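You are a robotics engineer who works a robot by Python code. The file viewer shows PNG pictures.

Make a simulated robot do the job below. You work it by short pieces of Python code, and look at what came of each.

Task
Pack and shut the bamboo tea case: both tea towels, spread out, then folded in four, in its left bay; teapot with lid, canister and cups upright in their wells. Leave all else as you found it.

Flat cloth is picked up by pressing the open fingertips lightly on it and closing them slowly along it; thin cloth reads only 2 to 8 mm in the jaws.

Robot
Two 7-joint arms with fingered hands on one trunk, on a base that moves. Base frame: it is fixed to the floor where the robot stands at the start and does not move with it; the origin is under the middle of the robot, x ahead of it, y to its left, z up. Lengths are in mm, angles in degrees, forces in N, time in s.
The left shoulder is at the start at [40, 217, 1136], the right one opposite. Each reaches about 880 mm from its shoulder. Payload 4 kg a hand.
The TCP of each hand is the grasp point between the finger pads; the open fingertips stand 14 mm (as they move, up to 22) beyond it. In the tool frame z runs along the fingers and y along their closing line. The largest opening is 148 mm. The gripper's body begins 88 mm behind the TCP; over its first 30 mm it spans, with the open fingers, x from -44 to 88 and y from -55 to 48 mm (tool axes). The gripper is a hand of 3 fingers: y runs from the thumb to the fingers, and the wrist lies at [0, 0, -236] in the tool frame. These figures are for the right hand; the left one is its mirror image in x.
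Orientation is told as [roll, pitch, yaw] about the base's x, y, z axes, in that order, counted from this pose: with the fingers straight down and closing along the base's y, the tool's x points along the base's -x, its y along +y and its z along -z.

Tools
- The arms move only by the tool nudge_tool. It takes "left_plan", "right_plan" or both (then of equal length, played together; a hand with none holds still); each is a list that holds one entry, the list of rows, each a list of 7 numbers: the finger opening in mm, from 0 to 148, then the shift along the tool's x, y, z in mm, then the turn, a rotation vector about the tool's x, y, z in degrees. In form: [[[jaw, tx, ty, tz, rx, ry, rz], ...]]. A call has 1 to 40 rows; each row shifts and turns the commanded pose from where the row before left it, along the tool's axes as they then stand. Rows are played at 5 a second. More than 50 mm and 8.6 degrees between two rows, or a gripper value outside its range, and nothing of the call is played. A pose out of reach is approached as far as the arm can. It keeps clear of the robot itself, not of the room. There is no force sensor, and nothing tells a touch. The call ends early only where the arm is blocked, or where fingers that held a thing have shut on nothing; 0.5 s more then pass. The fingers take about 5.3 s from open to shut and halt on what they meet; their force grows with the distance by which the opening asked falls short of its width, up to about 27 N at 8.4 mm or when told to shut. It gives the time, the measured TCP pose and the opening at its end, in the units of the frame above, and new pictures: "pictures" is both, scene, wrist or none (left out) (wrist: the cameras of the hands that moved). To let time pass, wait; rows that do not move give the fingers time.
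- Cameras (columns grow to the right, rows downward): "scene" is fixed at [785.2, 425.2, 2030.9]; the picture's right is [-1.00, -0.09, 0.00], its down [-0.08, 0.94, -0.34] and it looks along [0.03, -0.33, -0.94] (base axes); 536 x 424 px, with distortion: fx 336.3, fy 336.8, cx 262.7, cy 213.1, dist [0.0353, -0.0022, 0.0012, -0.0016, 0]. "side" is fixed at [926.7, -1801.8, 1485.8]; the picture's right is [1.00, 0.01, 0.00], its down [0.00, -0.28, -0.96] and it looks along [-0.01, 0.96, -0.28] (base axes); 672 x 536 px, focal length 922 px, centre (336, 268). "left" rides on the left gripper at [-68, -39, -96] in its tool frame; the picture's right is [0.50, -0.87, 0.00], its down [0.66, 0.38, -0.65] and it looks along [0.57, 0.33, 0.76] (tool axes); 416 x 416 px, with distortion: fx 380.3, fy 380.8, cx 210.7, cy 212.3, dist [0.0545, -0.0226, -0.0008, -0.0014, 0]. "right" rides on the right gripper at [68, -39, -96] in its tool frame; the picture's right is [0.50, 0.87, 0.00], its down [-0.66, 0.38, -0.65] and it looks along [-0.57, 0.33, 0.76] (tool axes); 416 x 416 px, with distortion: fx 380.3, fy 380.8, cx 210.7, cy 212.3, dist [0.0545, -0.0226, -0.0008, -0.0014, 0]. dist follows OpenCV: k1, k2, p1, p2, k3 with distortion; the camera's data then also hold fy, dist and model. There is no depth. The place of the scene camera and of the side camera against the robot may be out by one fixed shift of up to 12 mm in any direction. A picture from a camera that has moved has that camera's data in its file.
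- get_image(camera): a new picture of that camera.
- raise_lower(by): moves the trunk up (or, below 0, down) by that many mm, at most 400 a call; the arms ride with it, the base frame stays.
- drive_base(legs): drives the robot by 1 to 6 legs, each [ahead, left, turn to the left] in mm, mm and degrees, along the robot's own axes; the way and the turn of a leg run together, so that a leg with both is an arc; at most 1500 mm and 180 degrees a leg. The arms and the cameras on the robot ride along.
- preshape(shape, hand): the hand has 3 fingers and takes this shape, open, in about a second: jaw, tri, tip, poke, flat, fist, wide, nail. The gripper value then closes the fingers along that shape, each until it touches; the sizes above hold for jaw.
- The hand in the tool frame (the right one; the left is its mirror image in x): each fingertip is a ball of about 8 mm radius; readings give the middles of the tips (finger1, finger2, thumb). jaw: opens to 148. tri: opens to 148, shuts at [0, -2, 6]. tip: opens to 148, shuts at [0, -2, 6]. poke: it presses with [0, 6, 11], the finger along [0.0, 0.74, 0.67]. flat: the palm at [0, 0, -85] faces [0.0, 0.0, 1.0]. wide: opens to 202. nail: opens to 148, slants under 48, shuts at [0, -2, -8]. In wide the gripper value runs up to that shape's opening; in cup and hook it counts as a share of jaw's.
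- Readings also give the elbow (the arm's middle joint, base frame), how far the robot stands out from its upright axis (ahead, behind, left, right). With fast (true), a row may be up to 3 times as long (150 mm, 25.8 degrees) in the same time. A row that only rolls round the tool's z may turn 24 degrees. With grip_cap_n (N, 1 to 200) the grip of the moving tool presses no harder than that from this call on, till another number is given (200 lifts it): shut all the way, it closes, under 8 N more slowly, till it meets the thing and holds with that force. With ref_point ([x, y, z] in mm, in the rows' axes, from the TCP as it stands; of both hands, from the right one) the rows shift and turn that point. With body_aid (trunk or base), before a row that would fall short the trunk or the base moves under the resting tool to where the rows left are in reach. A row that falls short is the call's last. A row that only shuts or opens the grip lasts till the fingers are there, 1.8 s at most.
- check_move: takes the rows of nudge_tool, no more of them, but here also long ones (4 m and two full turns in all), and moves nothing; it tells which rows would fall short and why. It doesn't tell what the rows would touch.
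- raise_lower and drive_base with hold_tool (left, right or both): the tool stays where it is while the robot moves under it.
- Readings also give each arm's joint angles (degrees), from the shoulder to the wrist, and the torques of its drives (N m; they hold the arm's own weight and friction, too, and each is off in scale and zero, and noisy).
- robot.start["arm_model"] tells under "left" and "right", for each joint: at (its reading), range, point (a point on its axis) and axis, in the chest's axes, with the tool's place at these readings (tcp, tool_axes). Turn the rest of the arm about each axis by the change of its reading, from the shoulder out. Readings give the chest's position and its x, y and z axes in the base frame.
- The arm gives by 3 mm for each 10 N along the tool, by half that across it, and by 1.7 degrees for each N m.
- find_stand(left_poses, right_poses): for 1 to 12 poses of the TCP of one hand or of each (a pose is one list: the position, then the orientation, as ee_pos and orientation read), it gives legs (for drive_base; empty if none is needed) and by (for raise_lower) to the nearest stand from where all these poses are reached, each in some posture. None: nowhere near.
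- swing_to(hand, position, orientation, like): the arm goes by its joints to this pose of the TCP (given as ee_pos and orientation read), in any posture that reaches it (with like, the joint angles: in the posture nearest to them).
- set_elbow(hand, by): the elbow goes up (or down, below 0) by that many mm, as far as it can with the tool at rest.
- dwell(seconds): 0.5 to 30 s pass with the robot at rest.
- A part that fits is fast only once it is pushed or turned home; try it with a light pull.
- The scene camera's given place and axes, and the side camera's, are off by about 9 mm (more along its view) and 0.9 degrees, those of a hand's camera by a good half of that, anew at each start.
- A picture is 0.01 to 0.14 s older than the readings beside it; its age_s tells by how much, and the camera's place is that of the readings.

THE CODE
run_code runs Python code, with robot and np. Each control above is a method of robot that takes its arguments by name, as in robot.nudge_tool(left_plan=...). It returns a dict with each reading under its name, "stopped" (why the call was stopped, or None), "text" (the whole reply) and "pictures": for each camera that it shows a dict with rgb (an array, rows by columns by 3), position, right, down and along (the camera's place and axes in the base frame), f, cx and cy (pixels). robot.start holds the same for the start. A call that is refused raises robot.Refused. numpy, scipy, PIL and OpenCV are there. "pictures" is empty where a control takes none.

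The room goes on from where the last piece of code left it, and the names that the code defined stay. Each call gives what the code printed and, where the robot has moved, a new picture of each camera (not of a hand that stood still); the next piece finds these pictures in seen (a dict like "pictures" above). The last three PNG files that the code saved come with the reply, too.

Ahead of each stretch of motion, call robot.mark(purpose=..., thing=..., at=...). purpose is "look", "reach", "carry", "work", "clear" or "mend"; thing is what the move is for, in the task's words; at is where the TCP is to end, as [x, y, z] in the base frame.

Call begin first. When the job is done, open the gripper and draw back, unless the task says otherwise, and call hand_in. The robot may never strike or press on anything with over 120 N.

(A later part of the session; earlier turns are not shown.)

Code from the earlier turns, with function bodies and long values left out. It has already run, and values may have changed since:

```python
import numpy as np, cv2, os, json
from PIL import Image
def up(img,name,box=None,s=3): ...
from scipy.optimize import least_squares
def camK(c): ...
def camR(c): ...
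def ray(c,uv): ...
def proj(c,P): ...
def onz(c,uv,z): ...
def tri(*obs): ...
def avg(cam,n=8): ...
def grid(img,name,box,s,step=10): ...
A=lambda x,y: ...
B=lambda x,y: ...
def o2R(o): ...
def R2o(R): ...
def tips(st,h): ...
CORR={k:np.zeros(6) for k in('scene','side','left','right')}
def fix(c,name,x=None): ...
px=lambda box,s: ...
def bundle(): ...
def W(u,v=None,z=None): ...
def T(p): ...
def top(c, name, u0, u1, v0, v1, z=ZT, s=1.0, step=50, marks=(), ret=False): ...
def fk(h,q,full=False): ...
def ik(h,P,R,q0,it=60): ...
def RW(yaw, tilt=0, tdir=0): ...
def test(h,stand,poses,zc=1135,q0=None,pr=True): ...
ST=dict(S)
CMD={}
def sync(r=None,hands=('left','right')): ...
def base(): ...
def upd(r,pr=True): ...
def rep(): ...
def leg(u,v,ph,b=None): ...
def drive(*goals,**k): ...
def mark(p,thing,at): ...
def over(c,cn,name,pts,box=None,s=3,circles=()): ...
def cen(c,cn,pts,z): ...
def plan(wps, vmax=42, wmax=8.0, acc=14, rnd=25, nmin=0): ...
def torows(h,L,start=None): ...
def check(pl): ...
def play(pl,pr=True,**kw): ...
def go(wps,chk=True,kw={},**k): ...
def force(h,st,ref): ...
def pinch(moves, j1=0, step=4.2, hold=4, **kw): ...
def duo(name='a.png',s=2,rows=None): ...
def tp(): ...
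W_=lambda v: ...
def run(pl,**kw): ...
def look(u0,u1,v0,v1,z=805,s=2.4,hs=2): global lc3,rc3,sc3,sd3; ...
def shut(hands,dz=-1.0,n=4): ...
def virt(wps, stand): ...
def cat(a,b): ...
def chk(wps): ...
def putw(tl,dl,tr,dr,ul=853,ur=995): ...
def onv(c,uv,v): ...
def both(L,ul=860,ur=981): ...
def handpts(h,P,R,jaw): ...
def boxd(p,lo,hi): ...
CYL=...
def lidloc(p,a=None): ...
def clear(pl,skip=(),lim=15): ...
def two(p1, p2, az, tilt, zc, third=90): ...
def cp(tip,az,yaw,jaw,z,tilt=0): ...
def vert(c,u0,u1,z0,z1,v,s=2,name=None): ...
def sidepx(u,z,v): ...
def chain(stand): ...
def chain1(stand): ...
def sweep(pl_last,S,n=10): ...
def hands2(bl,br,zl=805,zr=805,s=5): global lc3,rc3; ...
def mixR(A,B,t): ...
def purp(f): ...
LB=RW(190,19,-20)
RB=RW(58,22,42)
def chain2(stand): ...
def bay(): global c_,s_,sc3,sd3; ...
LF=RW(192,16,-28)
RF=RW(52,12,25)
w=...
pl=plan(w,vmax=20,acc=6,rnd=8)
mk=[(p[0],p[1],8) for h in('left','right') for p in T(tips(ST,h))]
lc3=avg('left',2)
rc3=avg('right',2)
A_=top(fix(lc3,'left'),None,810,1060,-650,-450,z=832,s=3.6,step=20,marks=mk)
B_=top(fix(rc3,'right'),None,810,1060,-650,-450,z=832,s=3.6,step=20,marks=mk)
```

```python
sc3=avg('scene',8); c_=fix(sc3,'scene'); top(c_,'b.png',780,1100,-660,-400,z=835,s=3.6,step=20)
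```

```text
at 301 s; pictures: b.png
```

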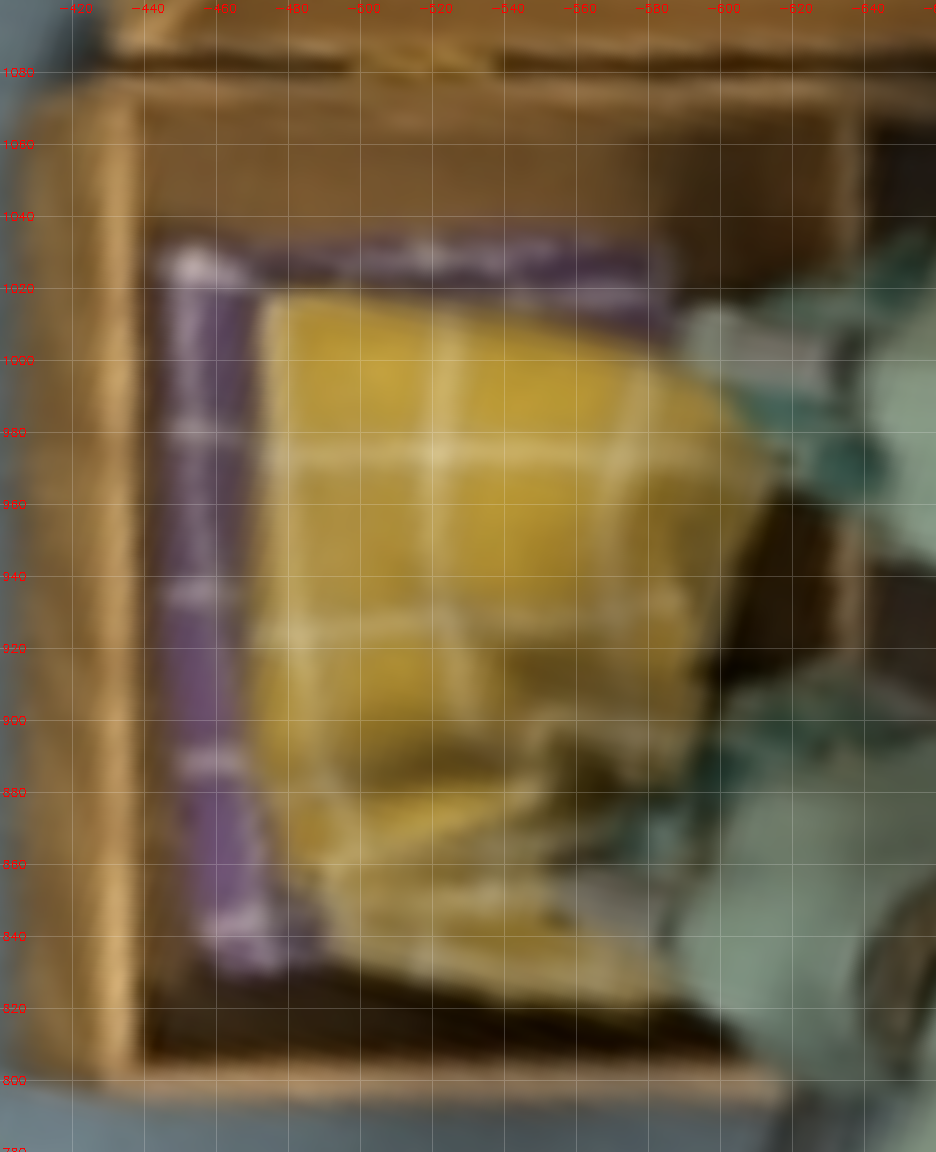

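```python
w={'left':[((858,-578,852),RW(192,8,-20),0),((855,-577,838),RW(192,4,-10),0)],'right':[((998,-600,900),RW(52,12,25),20),((1000,-625,935),RW(52,12,25),40)]}
pl=plan(w,vmax=16,acc=6,rnd=5)
P,R,_=pl['left'][-1]; ext=[(P+[-1*i/5,0,0],R,14+28*i/5) for i in range(1,6)]; ext+=[ext[-1]]
pl['left']+=ext; pl['right']+=[pl['right'][-1]]*len(ext)
print(clear(pl,lim=12))
mark('clear','yellow tea towel',(870,-560,930))
run(pl); duo('a.png',2)
```

```text
{('left', 'front'): (6.3, 13), ('left', 'div'): (8.1, 12)}
!! t: 301.1
left_ee_pos: [1024.1, -213.9, 862.7]
left_orientation: [10.2, 11.8, -145.1]
left_width: 12.9
left_shape: jaw
left_fingertips: [[-9.2, 5.7, 3.9], [9.5, 4.8, 4.1], [0.6, -9.8, 4.1]]
left_joint angles: [82.5, -5.8, -86.1, 67.5, -128.7, 90.6, 114.5]
left_joint torques: [19.04, -2.12, 4.65, -0.14, 0.1, -0.07, 0.01]
left_elbow: [682.0, -157.0, 1091.0]
right_ee_pos: [1147.4, -182.3, 869.7]
right_orientation: [-5.4, -10.4, 74.4]
right_width: 0.0
right_shape: jaw
right_fingertips: [[6.9, 3.7, 5.5], [-6.7, 4.1, 6.2], [-0.3, -8.6, 6.2]]
right_joint angles: [92.8, 34.3, -101.4, 76.0, -120.5, 87.4, 89.6]
right_joint torques: [19.16, -2.21, 5.32, 0.12, 0.11, -0.05, 0.01]
right_elbow: [1114.0, -498.0, 1145.0]
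left joints allow a turn about the tool's z of: [290.0, -70.0]
right joints allow a turn about the tool's z of: [100.0, -260.0]
trunk travel left (down, up): [-306.0, 199.0]
robot x, y, heading: [582.6, -570.7, 56.0]
stands out: [670.0, 280.0, 280.0, 470.0]
chest position: [587.9, -566.4, 1135.0]
chest axes: [[0.5617, 0.8273, -0.0053], [-0.8273, 0.5617, 0.0016], [0.0043, 0.0035, 1.0]]
stopped in row 1 (right hand): the held thing left the tool; the commanded pose is now the measured one
t 301.1 stopped stopped in row 1 (right hand): the held thing left the tool; the commanded pose is now the measured one base [ 328.3 -746.5   34.2] chest z 1135.0
left [ 870.9 -579.7  862.7] [  10.2   11.8 -167. ] w 12.9 err [16.9 -2.7 24.7] q [82.5, -5.8, -86.1, 67.5, -128.7, 90.6, 114.5]
right [ 997.1 -596.2  869.7] [ -5.4 -10.4  52.6] w 0.0 err [ -2.9  28.8 -65.3] q [92.8, 34.3, -101.4, 76.0, -120.5, 87.4, 89.6]
at 301 s; pictures: scene, right, side, a.png
```

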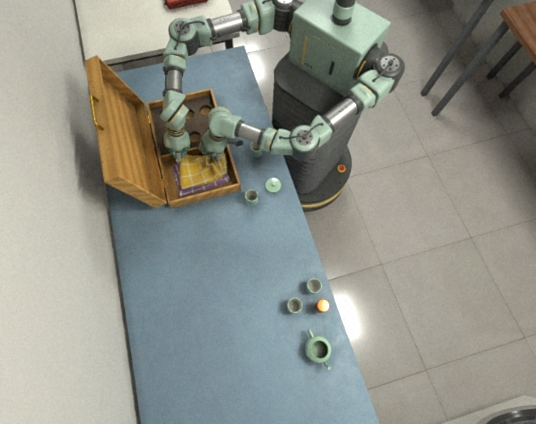

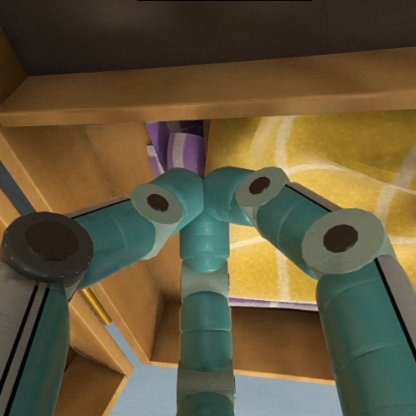

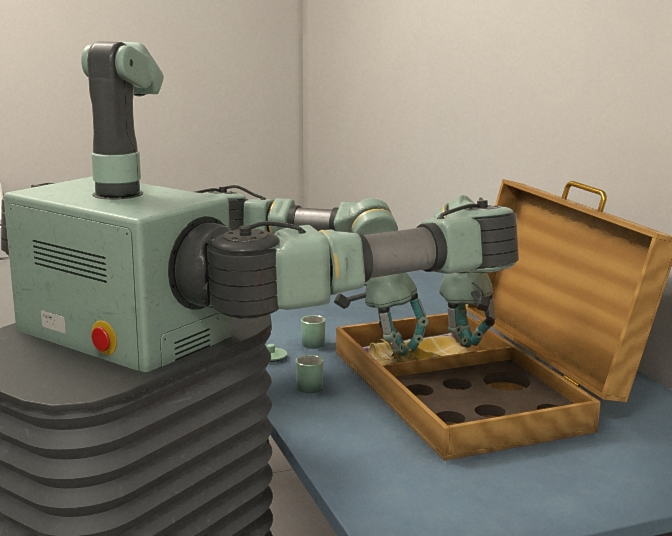

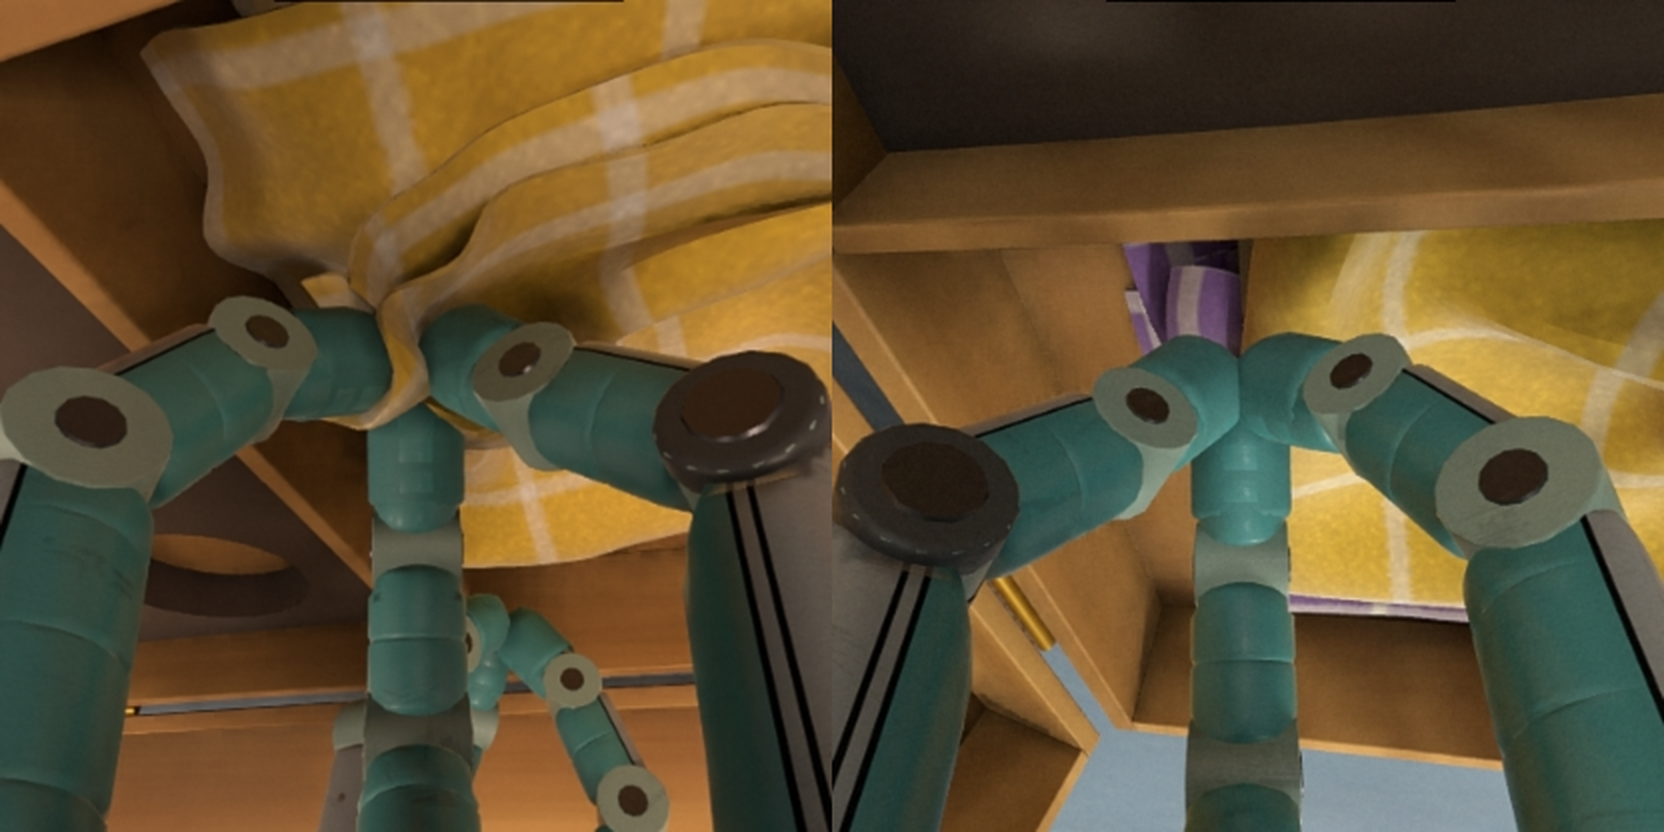

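```python
sync(); CMD['left'][2]=0; CMD['right'][2]=14
w={'left':[((858,-578,852),RW(192,8,-20),0),((855,-577,838),RW(192,4,-10),0)],'right':[((998,-600,900),RW(52,12,25),25),((1000,-625,935),RW(52,12,25),40)]}
pl=plan(w,vmax=16,acc=6,rnd=5)
P,R,_=pl['left'][-1]; ext=[(P+[-1*i/5,0,0],R,14+28*i/5) for i in range(1,6)]; ext+=[ext[-1]]
pl['left']+=ext; pl['right']+=[pl['right'][-1]]*len(ext)
run(pl); duo('a.png',2)
```

```text
t 304.9 stopped None base [ 328.3 -746.5   34.2] chest z 1135.0
left [ 853.8 -577.2  837.7] [   1.6    3.7 -168. ] w 43.0 err [-0.2 -0.2 -0.3] q [84.2, -12.2, -92.6, 57.3, -126.0, 98.4, 107.9]
right [ 999.9 -625.   934.8] [ -5.3 -10.4  52.6] w 39.5 err [-0.1 -0.  -0.2] q [100.2, 38.6, -101.7, 80.0, -118.7, 93.8, 85.3]
at 305 s; pictures: scene, right, left, side, a.png
```

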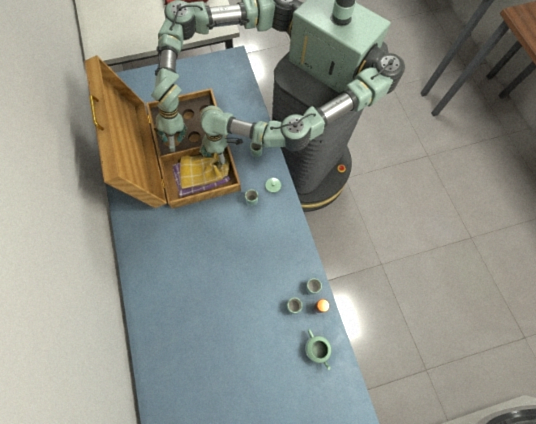

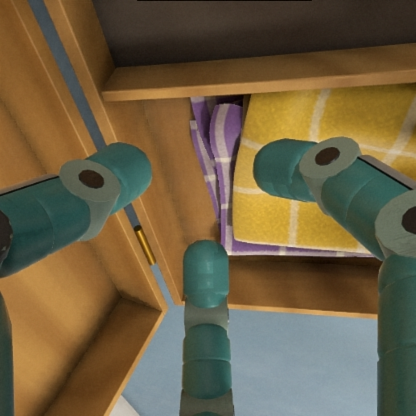

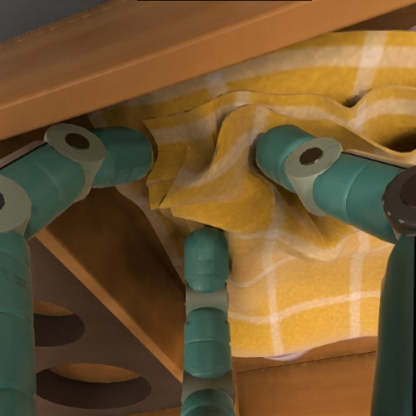

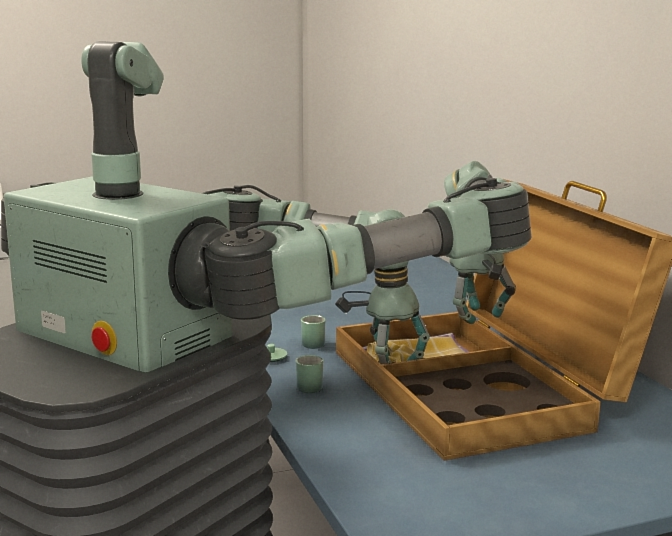

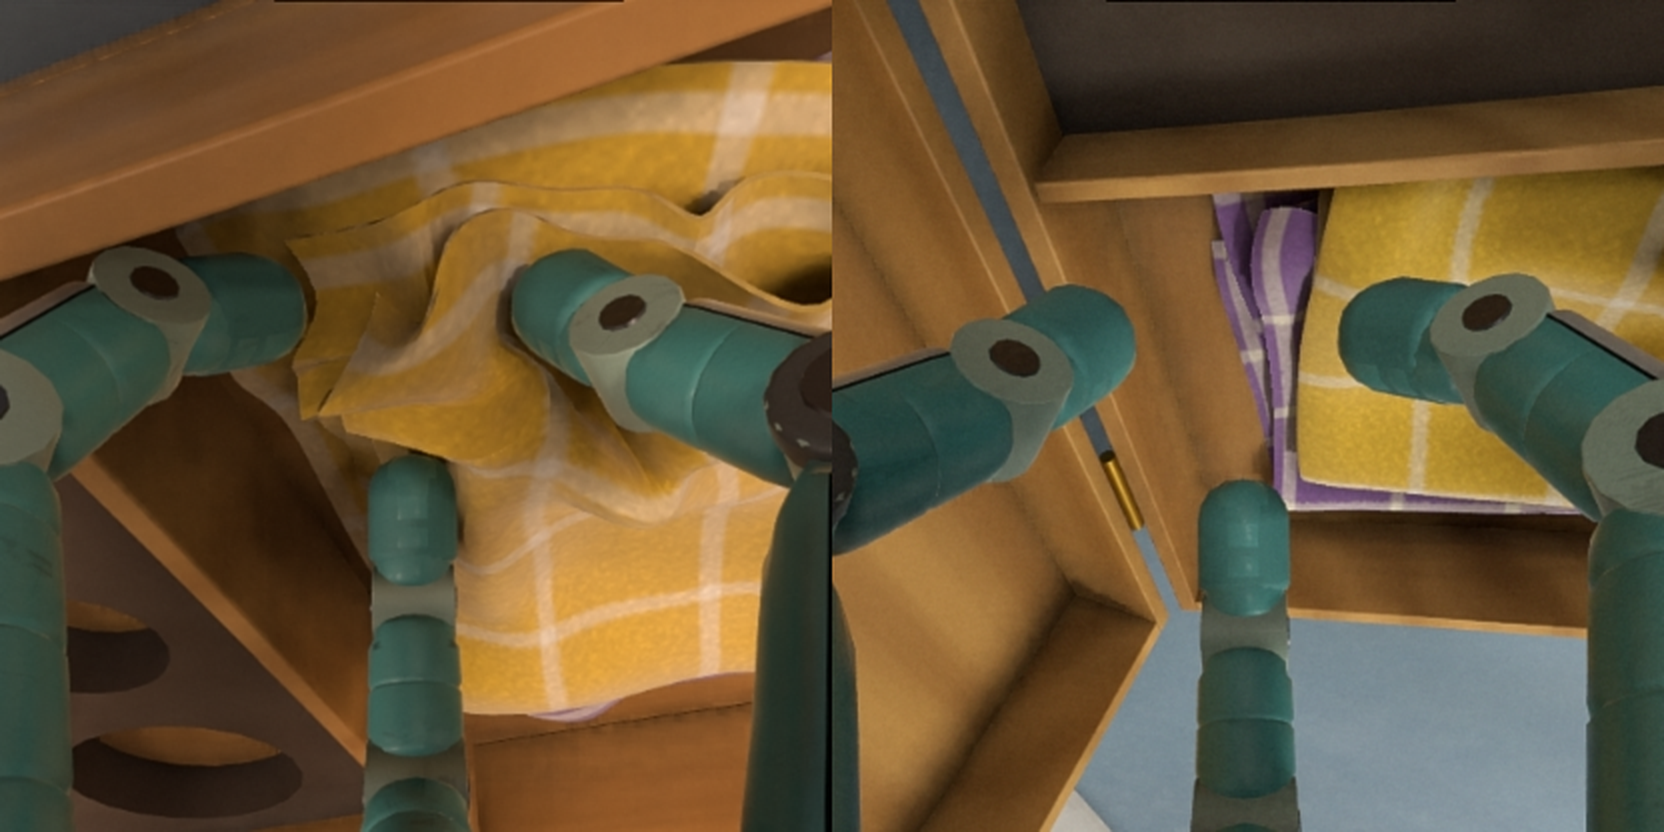

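```python
S3=(285,150,0)
pre=virt({'left':[((706,216,950),RW(160),108)],'right':[((651,78,950),RW(60),62)]},S3)
print(pre['left'][0][0],pre['right'][0][0])
w={'left':[((853,-575,885),None,44),((800,-530,945),RW(192,2,0),70),pre['left'][0]],'right':[((985,-640,950),RW(56,10,25),45),((900,-670,955),RW(70,5,25),52),pre['right'][0]]}
pl=plan(w,rnd=14); print(check(pl)[:300]); print(len(pl['left']),clear(pl,lim=12))
print(clear(sweep({h:pl[h][-1] for h in pl},S3,30),lim=60))
```

```text
[ 639.70231311 -455.5797614   950.        ] [ 671.65379398 -600.65940459  950.        ]
every row is in reach
left fingertips at the last pose, as now bent (base frame): [[752.0, -211.0, 943.0], [793.0, -183.0, 944.0], [747.0, -162.0, 944.0]]
right fingertips at the last pose, as now bent (base frame): [[845.0, -336.0, 944.0], [824.0, -292.0, 944.0], [872.0, -296.0, 944.0]]
13 {('left', 'front'): (10.6, 0)}
{}
at 305 s; pictures: scene, side
```

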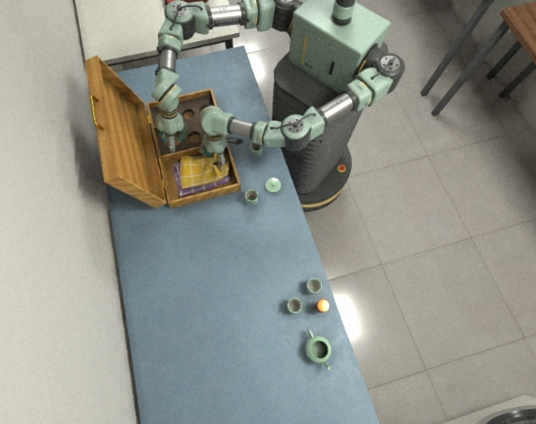

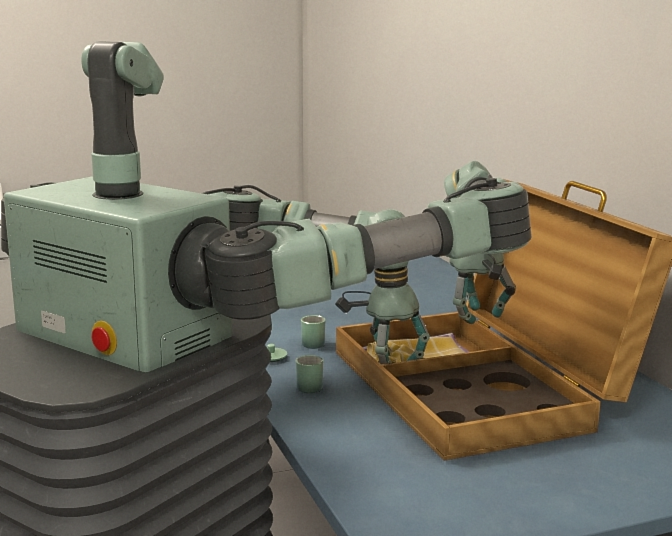

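```python
mark('reach','teapot and canister',(706,216,850))
run(pl)
sd3=avg('side',5); sc3=avg('scene',8); s_=fix(sd3,'side'); c_=fix(sc3,'scene')
up(sd3['rgb'],'c.png',(330,290,530,400),7); top(c_,'b.png',780,1100,-660,-400,z=832,s=3.4,step=20); duo('a.png',2)
```

```text
t 308.7 stopped None base [ 328.3 -746.5   34.2] chest z 1135.3
left [ 640.1 -456.4  950. ] [-1.00e-01  2.00e-01 -1.66e+02] w 104.3 err [ 0.4 -0.8 -0. ] q [96.1, 25.0, -87.6, 114.2, -120.4, 112.8, 122.5]
right [ 671.4 -600.1  950.2] [ 0.   0.1 94.4] w 61.2 err [-0.3  0.6  0.2] q [103.3, 25.6, -94.8, 125.5, -111.2, 101.3, 97.1]
at 309 s; pictures: scene, right, left, side, c.png, b.png, a.png
```

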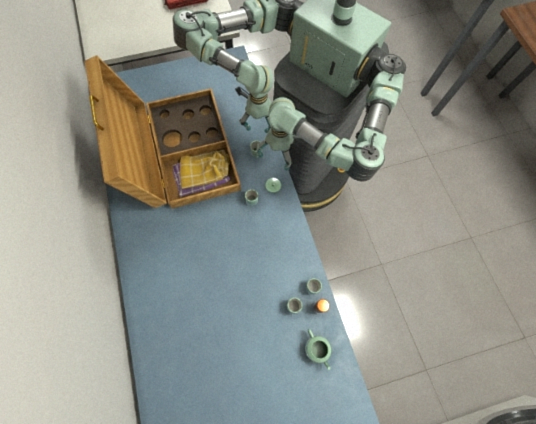

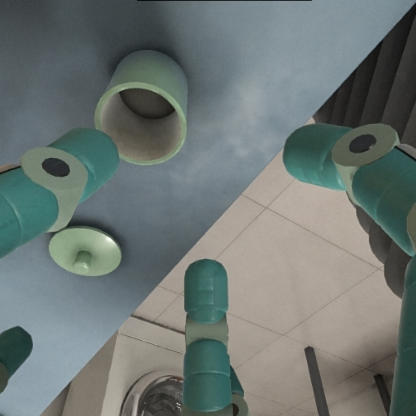

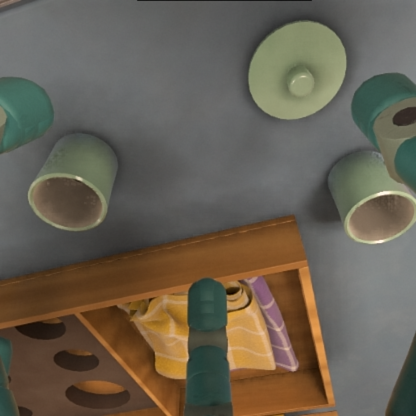

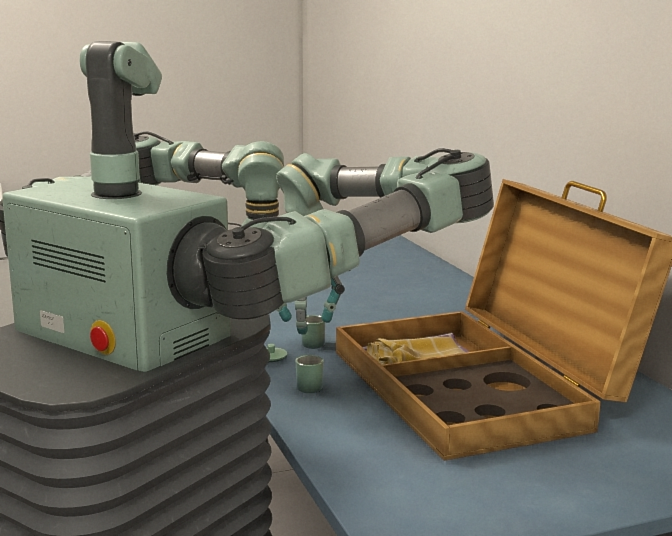

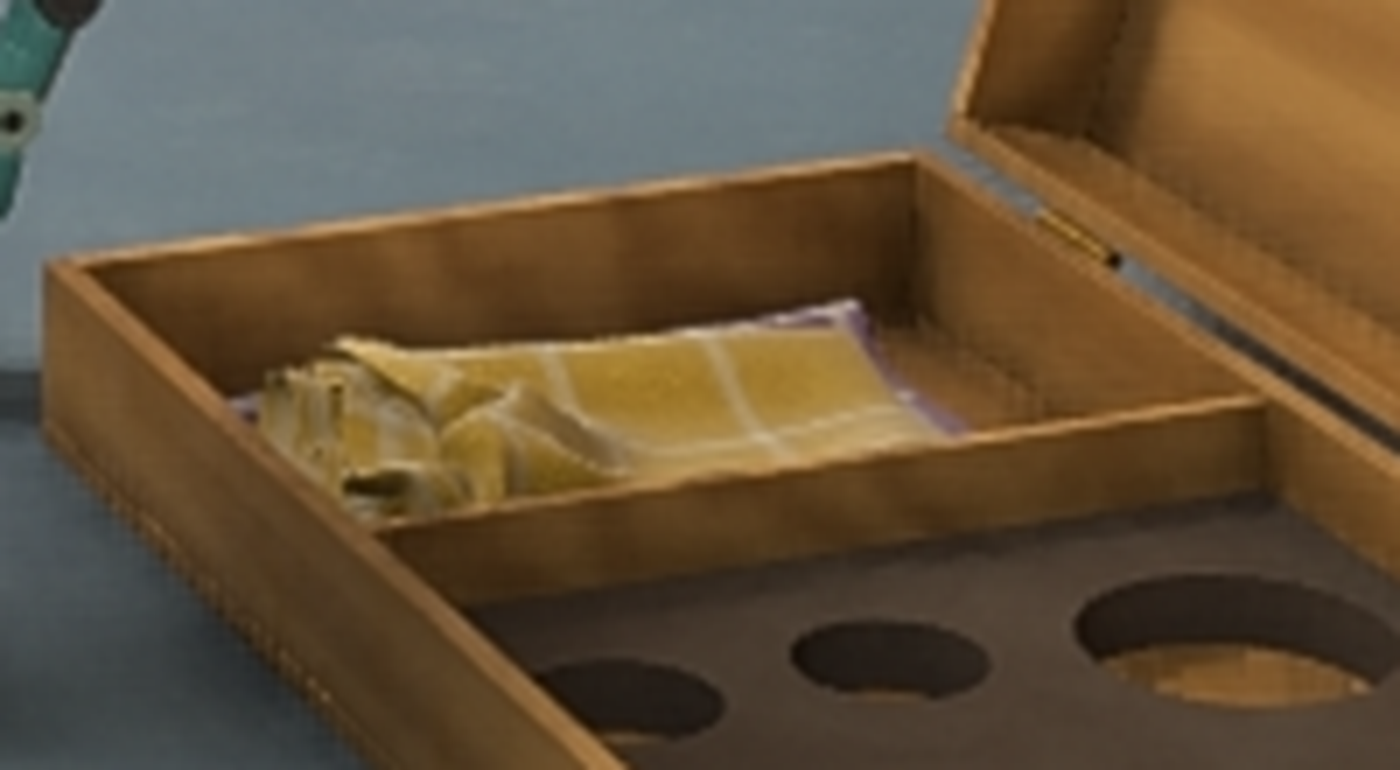

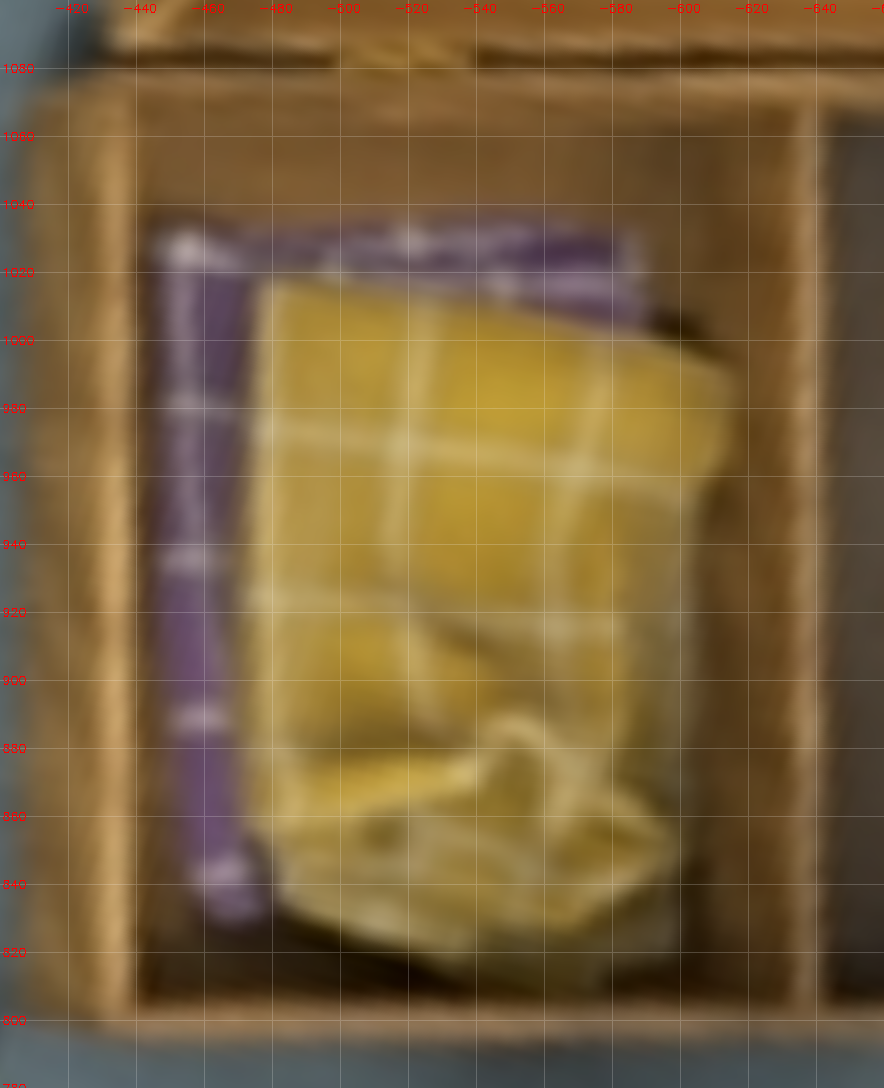

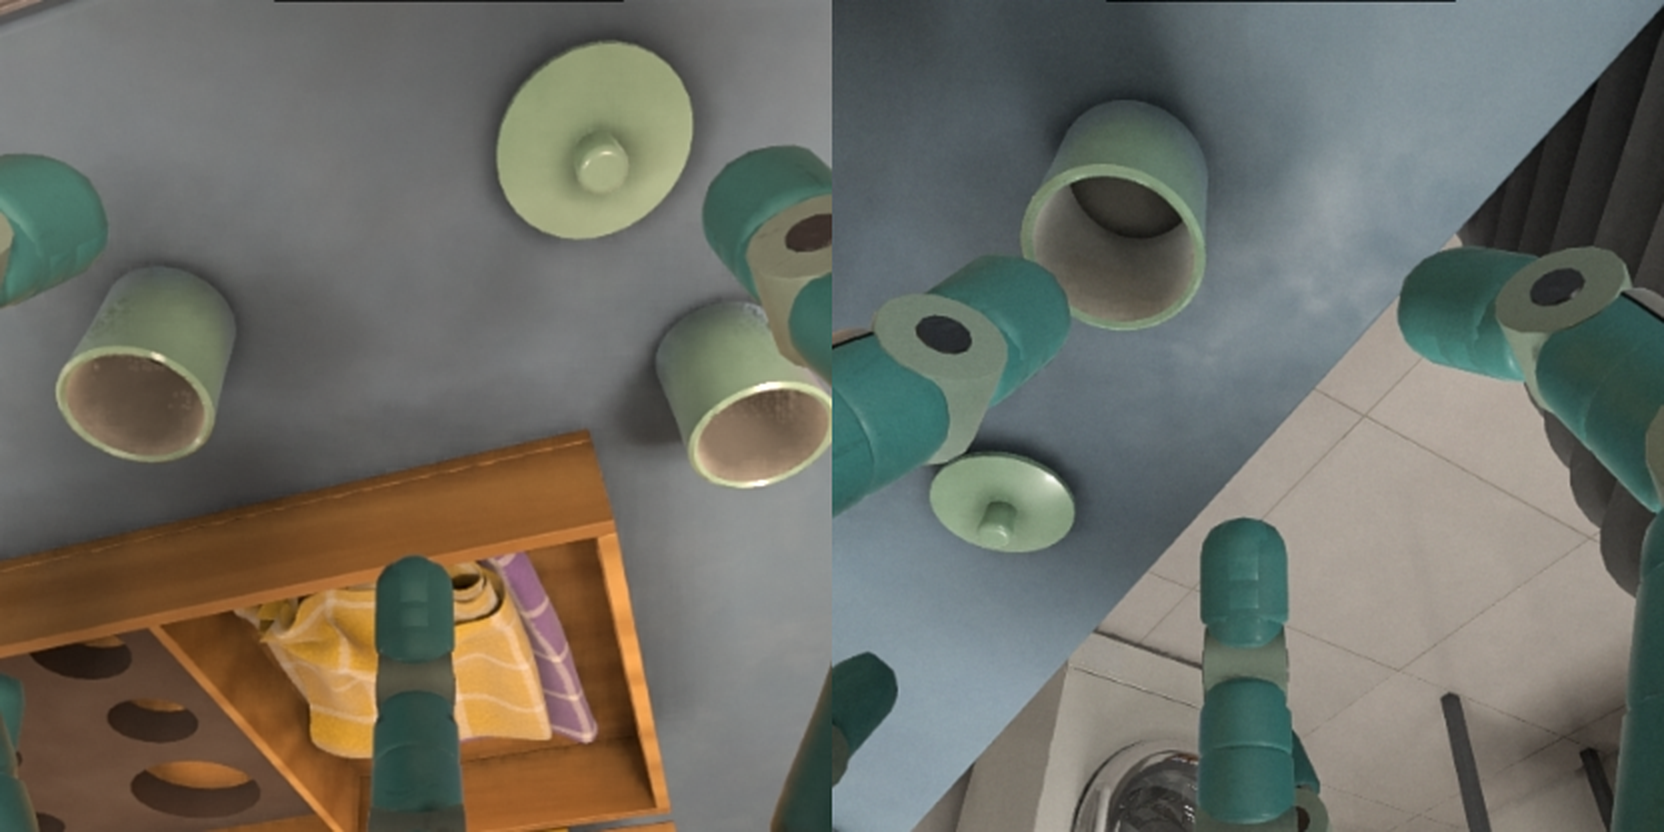

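```python
from scipy.ndimage import map_coordinates, gaussian_filter
def cpts(u,v,z,r,az): az=np.radians(az); return W(np.c_[u+r*np.cos(az),v+r*np.sin(az),np.full(len(az),z)])
def edges(c,circ,azs,rng=3.5,sign=0,ch=None,thr=3):
    # subpixel edges near a projected circle; returns pixel points
    im=gaussian_filter(c['rgb'].astype(float),(.6,.6,0)); azs=np.array(azs,float)
    p=proj(c,cpts(*circ,azs)); q=proj(c,cpts(*circ,azs+.5)); t=q-p; t/=np.linalg.norm(t,axis=1)[:,None]; n=np.c_[t[:,1],-t[:,0]]
    ce=proj(c,W(np.array([circ[:3]])))[0]; n*=np.sign(((p-ce)*n).sum(1))[:,None]
    s=np.arange(-rng,rng+.01,.1); out=[]; H,Wd=im.shape[:2]
    for a,pi,ni in zip(azs,p,n):
        if not(3<pi[0]<Wd-4 and 4<pi[1]<H-4): continue
        xy=pi+s[:,None]*ni; pr=np.array([map_coordinates(im[...,k],[xy[:,1],xy[:,0]],order=3,prefilter=False) for k in range(3)]).T
        g=np.gradient(pr,.1,axis=0)
        m=np.linalg.norm(g,axis=1) if ch is None else g@np.array(ch,float)
        i=m.argmax()
        if 1<i<len(s)-2 and m[i]>thr: out.append(xy[i])
    return np.array(out)
def fitc(obs,circ,free=(0,1,2,3)):
    # obs: [(cam,pts)], residual: radial distance in the circle's plane, scaled to pixels
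    x0=np.array(circ,float)
    def res(x):
        y=x0.copy(); y[list(free)]=x; out=[]
        for c,p in obs:
            az=np.arange(0,360,1.); q=proj(c,cpts(*y,az)); d=p[:,None]-q[None]; i=np.linalg.norm(d,axis=2).argmin(1)
            t=q[(i+1)%360]-q[i-1]; t/=np.linalg.norm(t,axis=1)[:,None]; e=p-q[i]; out.append(e[:,0]*t[:,1]-e[:,1]*t[:,0])
        return np.concatenate(out)
    s=least_squares(res,x0[list(free)],loss='soft_l1',f_scale=.25,diff_step=1e-5); y=x0.copy(); y[list(free)]=s.x
    return y.round(2),round(float(np.median(np.abs(s.fun))),2),len(s.fun)
def draw(c,circs,box=None,s=4,pts=()):
    box=box or (0,0,c['rgb'].shape[1],c['rgb'].shape[0]); x0,y0,x1,y1=box
    a=cv2.resize(c['rgb'][y0:y1,x0:x1],None,fx=s,fy=s,interpolation=cv2.INTER_CUBIC)
    for ci in circs:
        q=(proj(c,cpts(*ci,np.arange(0,360,6.)))-[x0,y0]+.5)*s-.5
        for x,y in q:
            if abs(x)<1e4 and abs(y)<1e4: cv2.circle(a,(int(x*8),int(y*8)),8,(255,0,0),-1,cv2.LINE_AA,3)
    for P in pts:
        for x,y in (P-[x0,y0]+.5)*s-.5: cv2.circle(a,(int(x*8),int(y*8)),8,(0,0,255),-1,cv2.LINE_AA,3)
    return a
V1={'left':avg('left',5),'right':avg('right',5),'scene':sc3,'side':sd3,'st':dict(ST)}
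l_=fix(V1['left'],'left'); r_=fix(V1['right'],'right')
C0=[(690.6,-567.6,853.8,24),(690.6,-567.6,800.5,23),(768.2,-366.5,853.8,24),(668.6,-402,809,31),(668.6,-402,824.8,6.5)]
Image.fromarray(draw(l_,C0+[(1009.2,-714.1,826.6,41.3),(919.9,-695.7,826.6,25.2),(846.3,-695.3,826.6,25.2)],s=3)).save('a.png')
Image.fromarray(draw(r_,C0,(30,30,230,300),s=4)).save('b.png'); print(CORR)
```

```text
{'scene': array([12.8390758 , 16.2285237 , -6.38314642, -0.27163172, -0.47586056,
        0.25794263]), 'side': array([-2.2966622 ,  1.19759034,  4.51894945,  0.11077496,  0.49494409,
        0.49789375]), 'left': array([ 2.29955915, -0.26553878, -6.4430215 ,  0.20471558, -0.09902672,
       -0.74229324]), 'right': array([ 2.49364992, -4.67613833, -1.97964179,  0.0443648 , -0.05381395,
       -0.94890097])}
at 309 s; pictures: a.png, b.png
```

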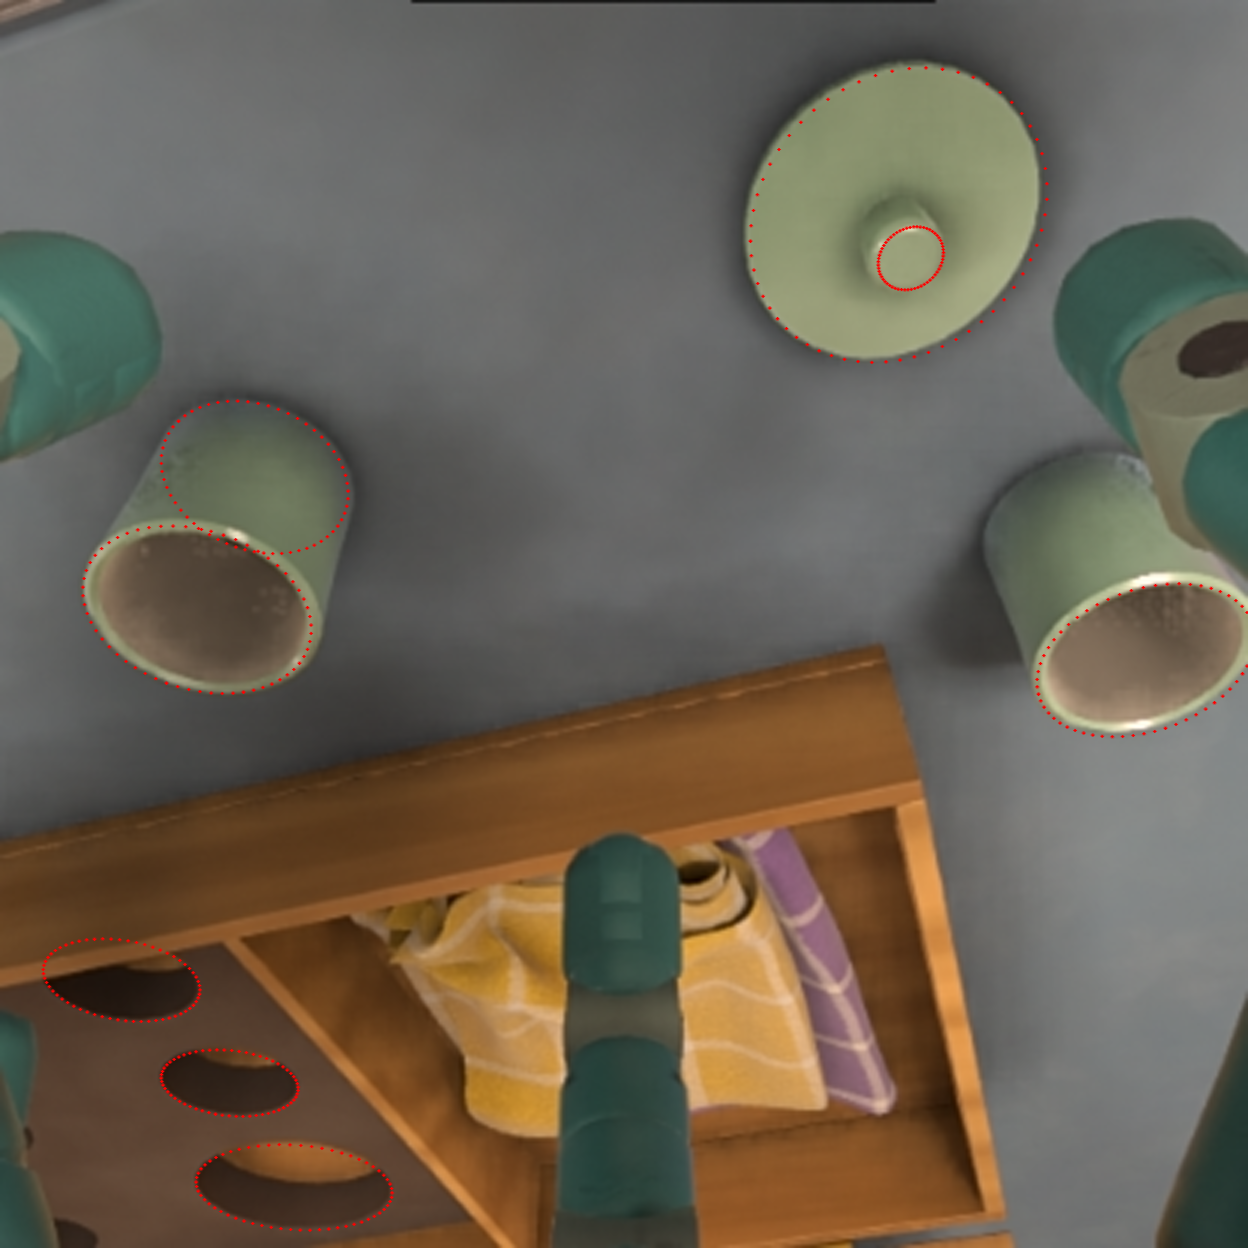

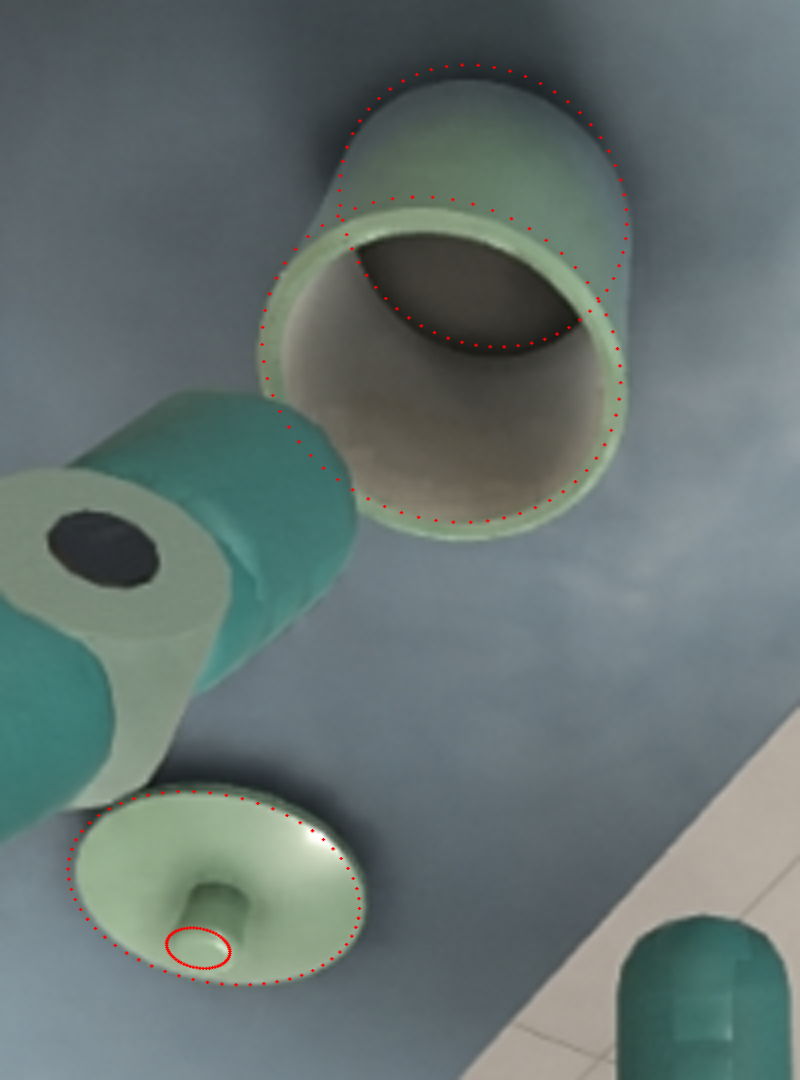

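```python
GR=(.9,-1.6,.7)  # falls where green ends, going outward
def refine(cams,circ,azs,free=(0,1,2,3),ch=None,rng=4,it=3,thr=3):
    obs=[]
    for k in range(it):
        obs=[(c,edges(c,circ,a,rng=rng if k==0 else 1.8,ch=ch,thr=thr)) for c,a in zip(cams,azs)]
        obs=[o for o in obs if len(o[1])>2]
        circ,e,n=fitc(obs,circ,free)
    return circ,e,n,obs
DK=(-1,-1,-1)
for nm,cams,azs in(('L',[l_],[np.arange(0,360,4)]),('R',[r_],[np.r_[100:360:4,0:10:4]])):
    ci,e,n,ob=refine(cams,(690.6,-567.6+(1.3 if nm=='R' else 0),853.8,24),azs,free=(0,1,3),ch=DK); print(nm,ci,e,n)
    if nm=='L': oL=ob
    else: oR=ob
print('both',fitc(oL+oR,ci))
ci,e,n,ob=refine([l_],(668.6,-402.5,809,31),[np.arange(0,360,4)],free=(0,1,3),ch=DK); print('lid L',ci,e,n)
ci2,e,n,ob2=refine([r_],(668.6,-402.5,809,31),[np.r_[30:170:4]],free=(0,1,3),ch=DK); print('lid R',ci2,e,n); print(fitc(ob+ob2,ci))
Image.fromarray(np.hstack([draw(l_,[],(20,120,130,240),6,[oL[0][1]]),draw(r_,[],(85,50,195,170),6,[oR[0][1]])])).save('a.png')
up(sd3['rgb'],'b.png',(245,335,335,400),14)
```

```text
L [ 690.06 -565.91  853.8    24.83] 0.1 90
R [ 689.41 -565.59  853.8    24.93] 0.1 68
both (array([ 689.58, -565.72,  854.22,   24.86]), 0.19, 158)
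lid L [ 667.32 -403.2   809.     30.74] 0.09 90
lid R [ 667.45 -402.78  809.     30.85] 0.08 35
(array([ 667.19, -403.22,  809.35,   30.7 ]), 0.1, 125)
at 309 s; pictures: a.png, b.png
```

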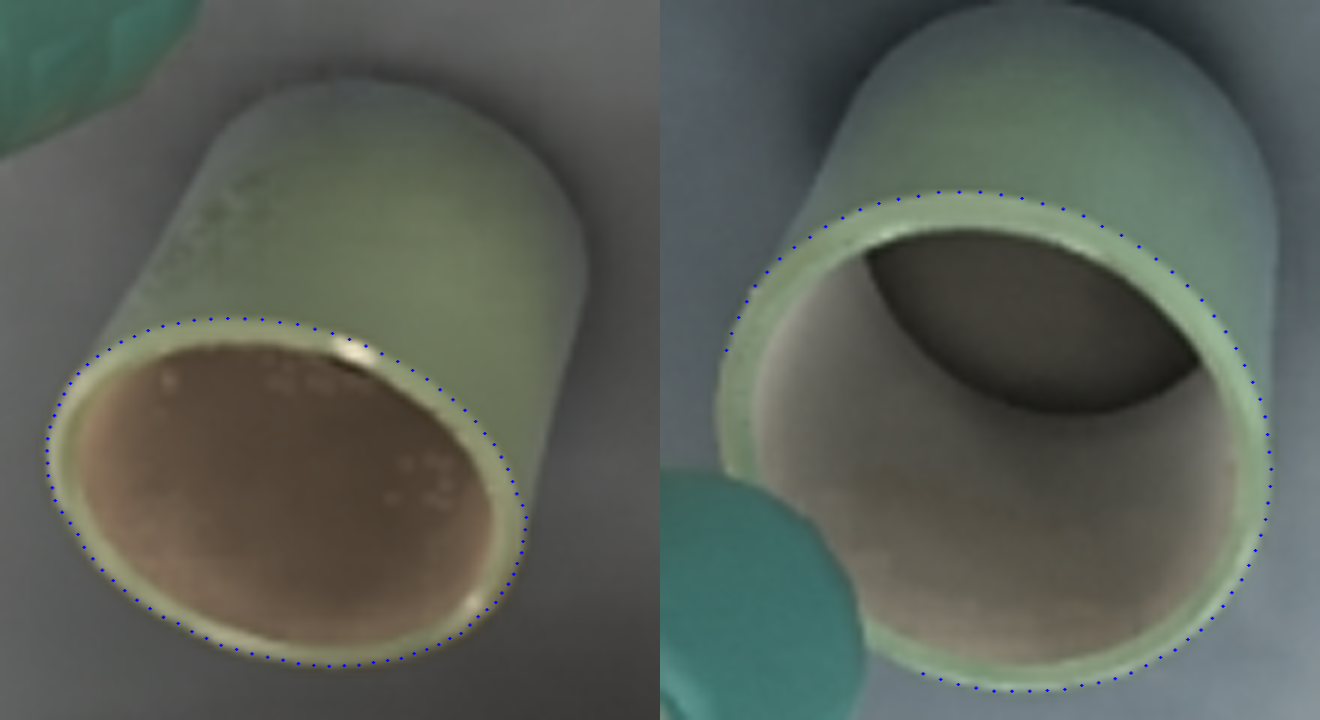

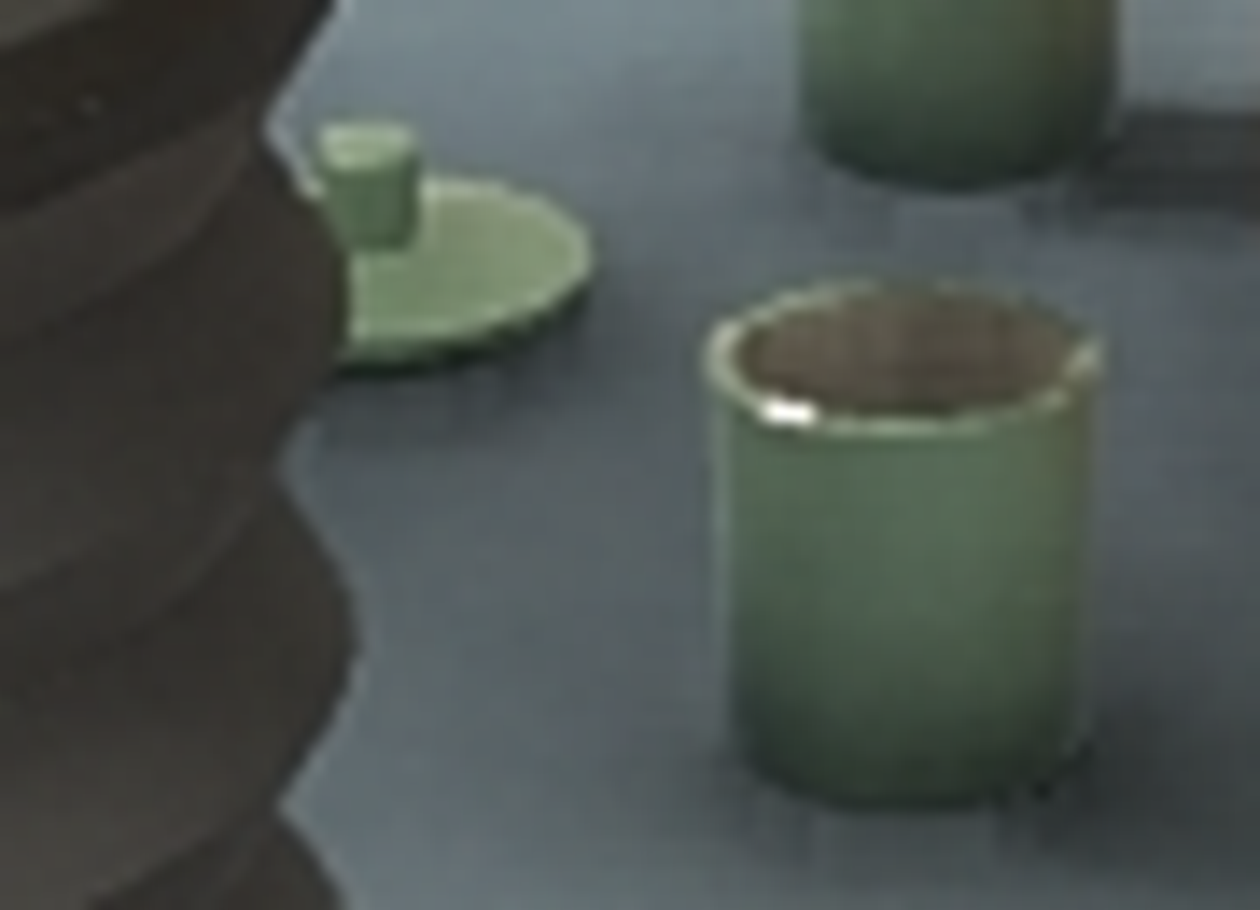

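```python
CYL['cupA']=(689.7,-565.8,25,854); CYL['knob']=(667.3,-403.1,31,825)
drive(S3)
V2={'left':avg('left',4),'right':avg('right',4),'scene':avg('scene',4),'side':avg('side',4),'st':dict(ST)}
l_=fix(V2['left'],'left'); r_=fix(V2['right'],'right')
C0=[(705.9,215.7,861.5,25.7),(705.9,215.7,830,40),(651.2,91.6,874.7,19.5),(653.2,21,853.8,24.8),(738.5,64.3,853.8,24.8)]
Image.fromarray(draw(l_,C0,s=3)).save('a.png'); Image.fromarray(draw(r_,C0,s=3)).save('b.png')
up(V2['side']['rgb'],'c.png',(170,225,270,305),12)
```

```text
t 313.6 stopped None base [ 2.883e+02  1.496e+02 -1.000e-01] chest z 1135.3
left [705.8 216.7 950. ] [ -0.2   0.2 159.9] w 104.3 err [0. 0. 0.] q [96.1, 25.0, -87.6, 114.3, -120.4, 112.8, 122.5]
right [651.3  79.9 950.4] [-0.1  0.  60.4] w 61.2 err [0. 0. 0.] q [103.3, 25.6, -94.8, 125.6, -111.2, 101.3, 97.2]
at 314 s; pictures: scene, right, left, side, a.png, b.png, c.png
```

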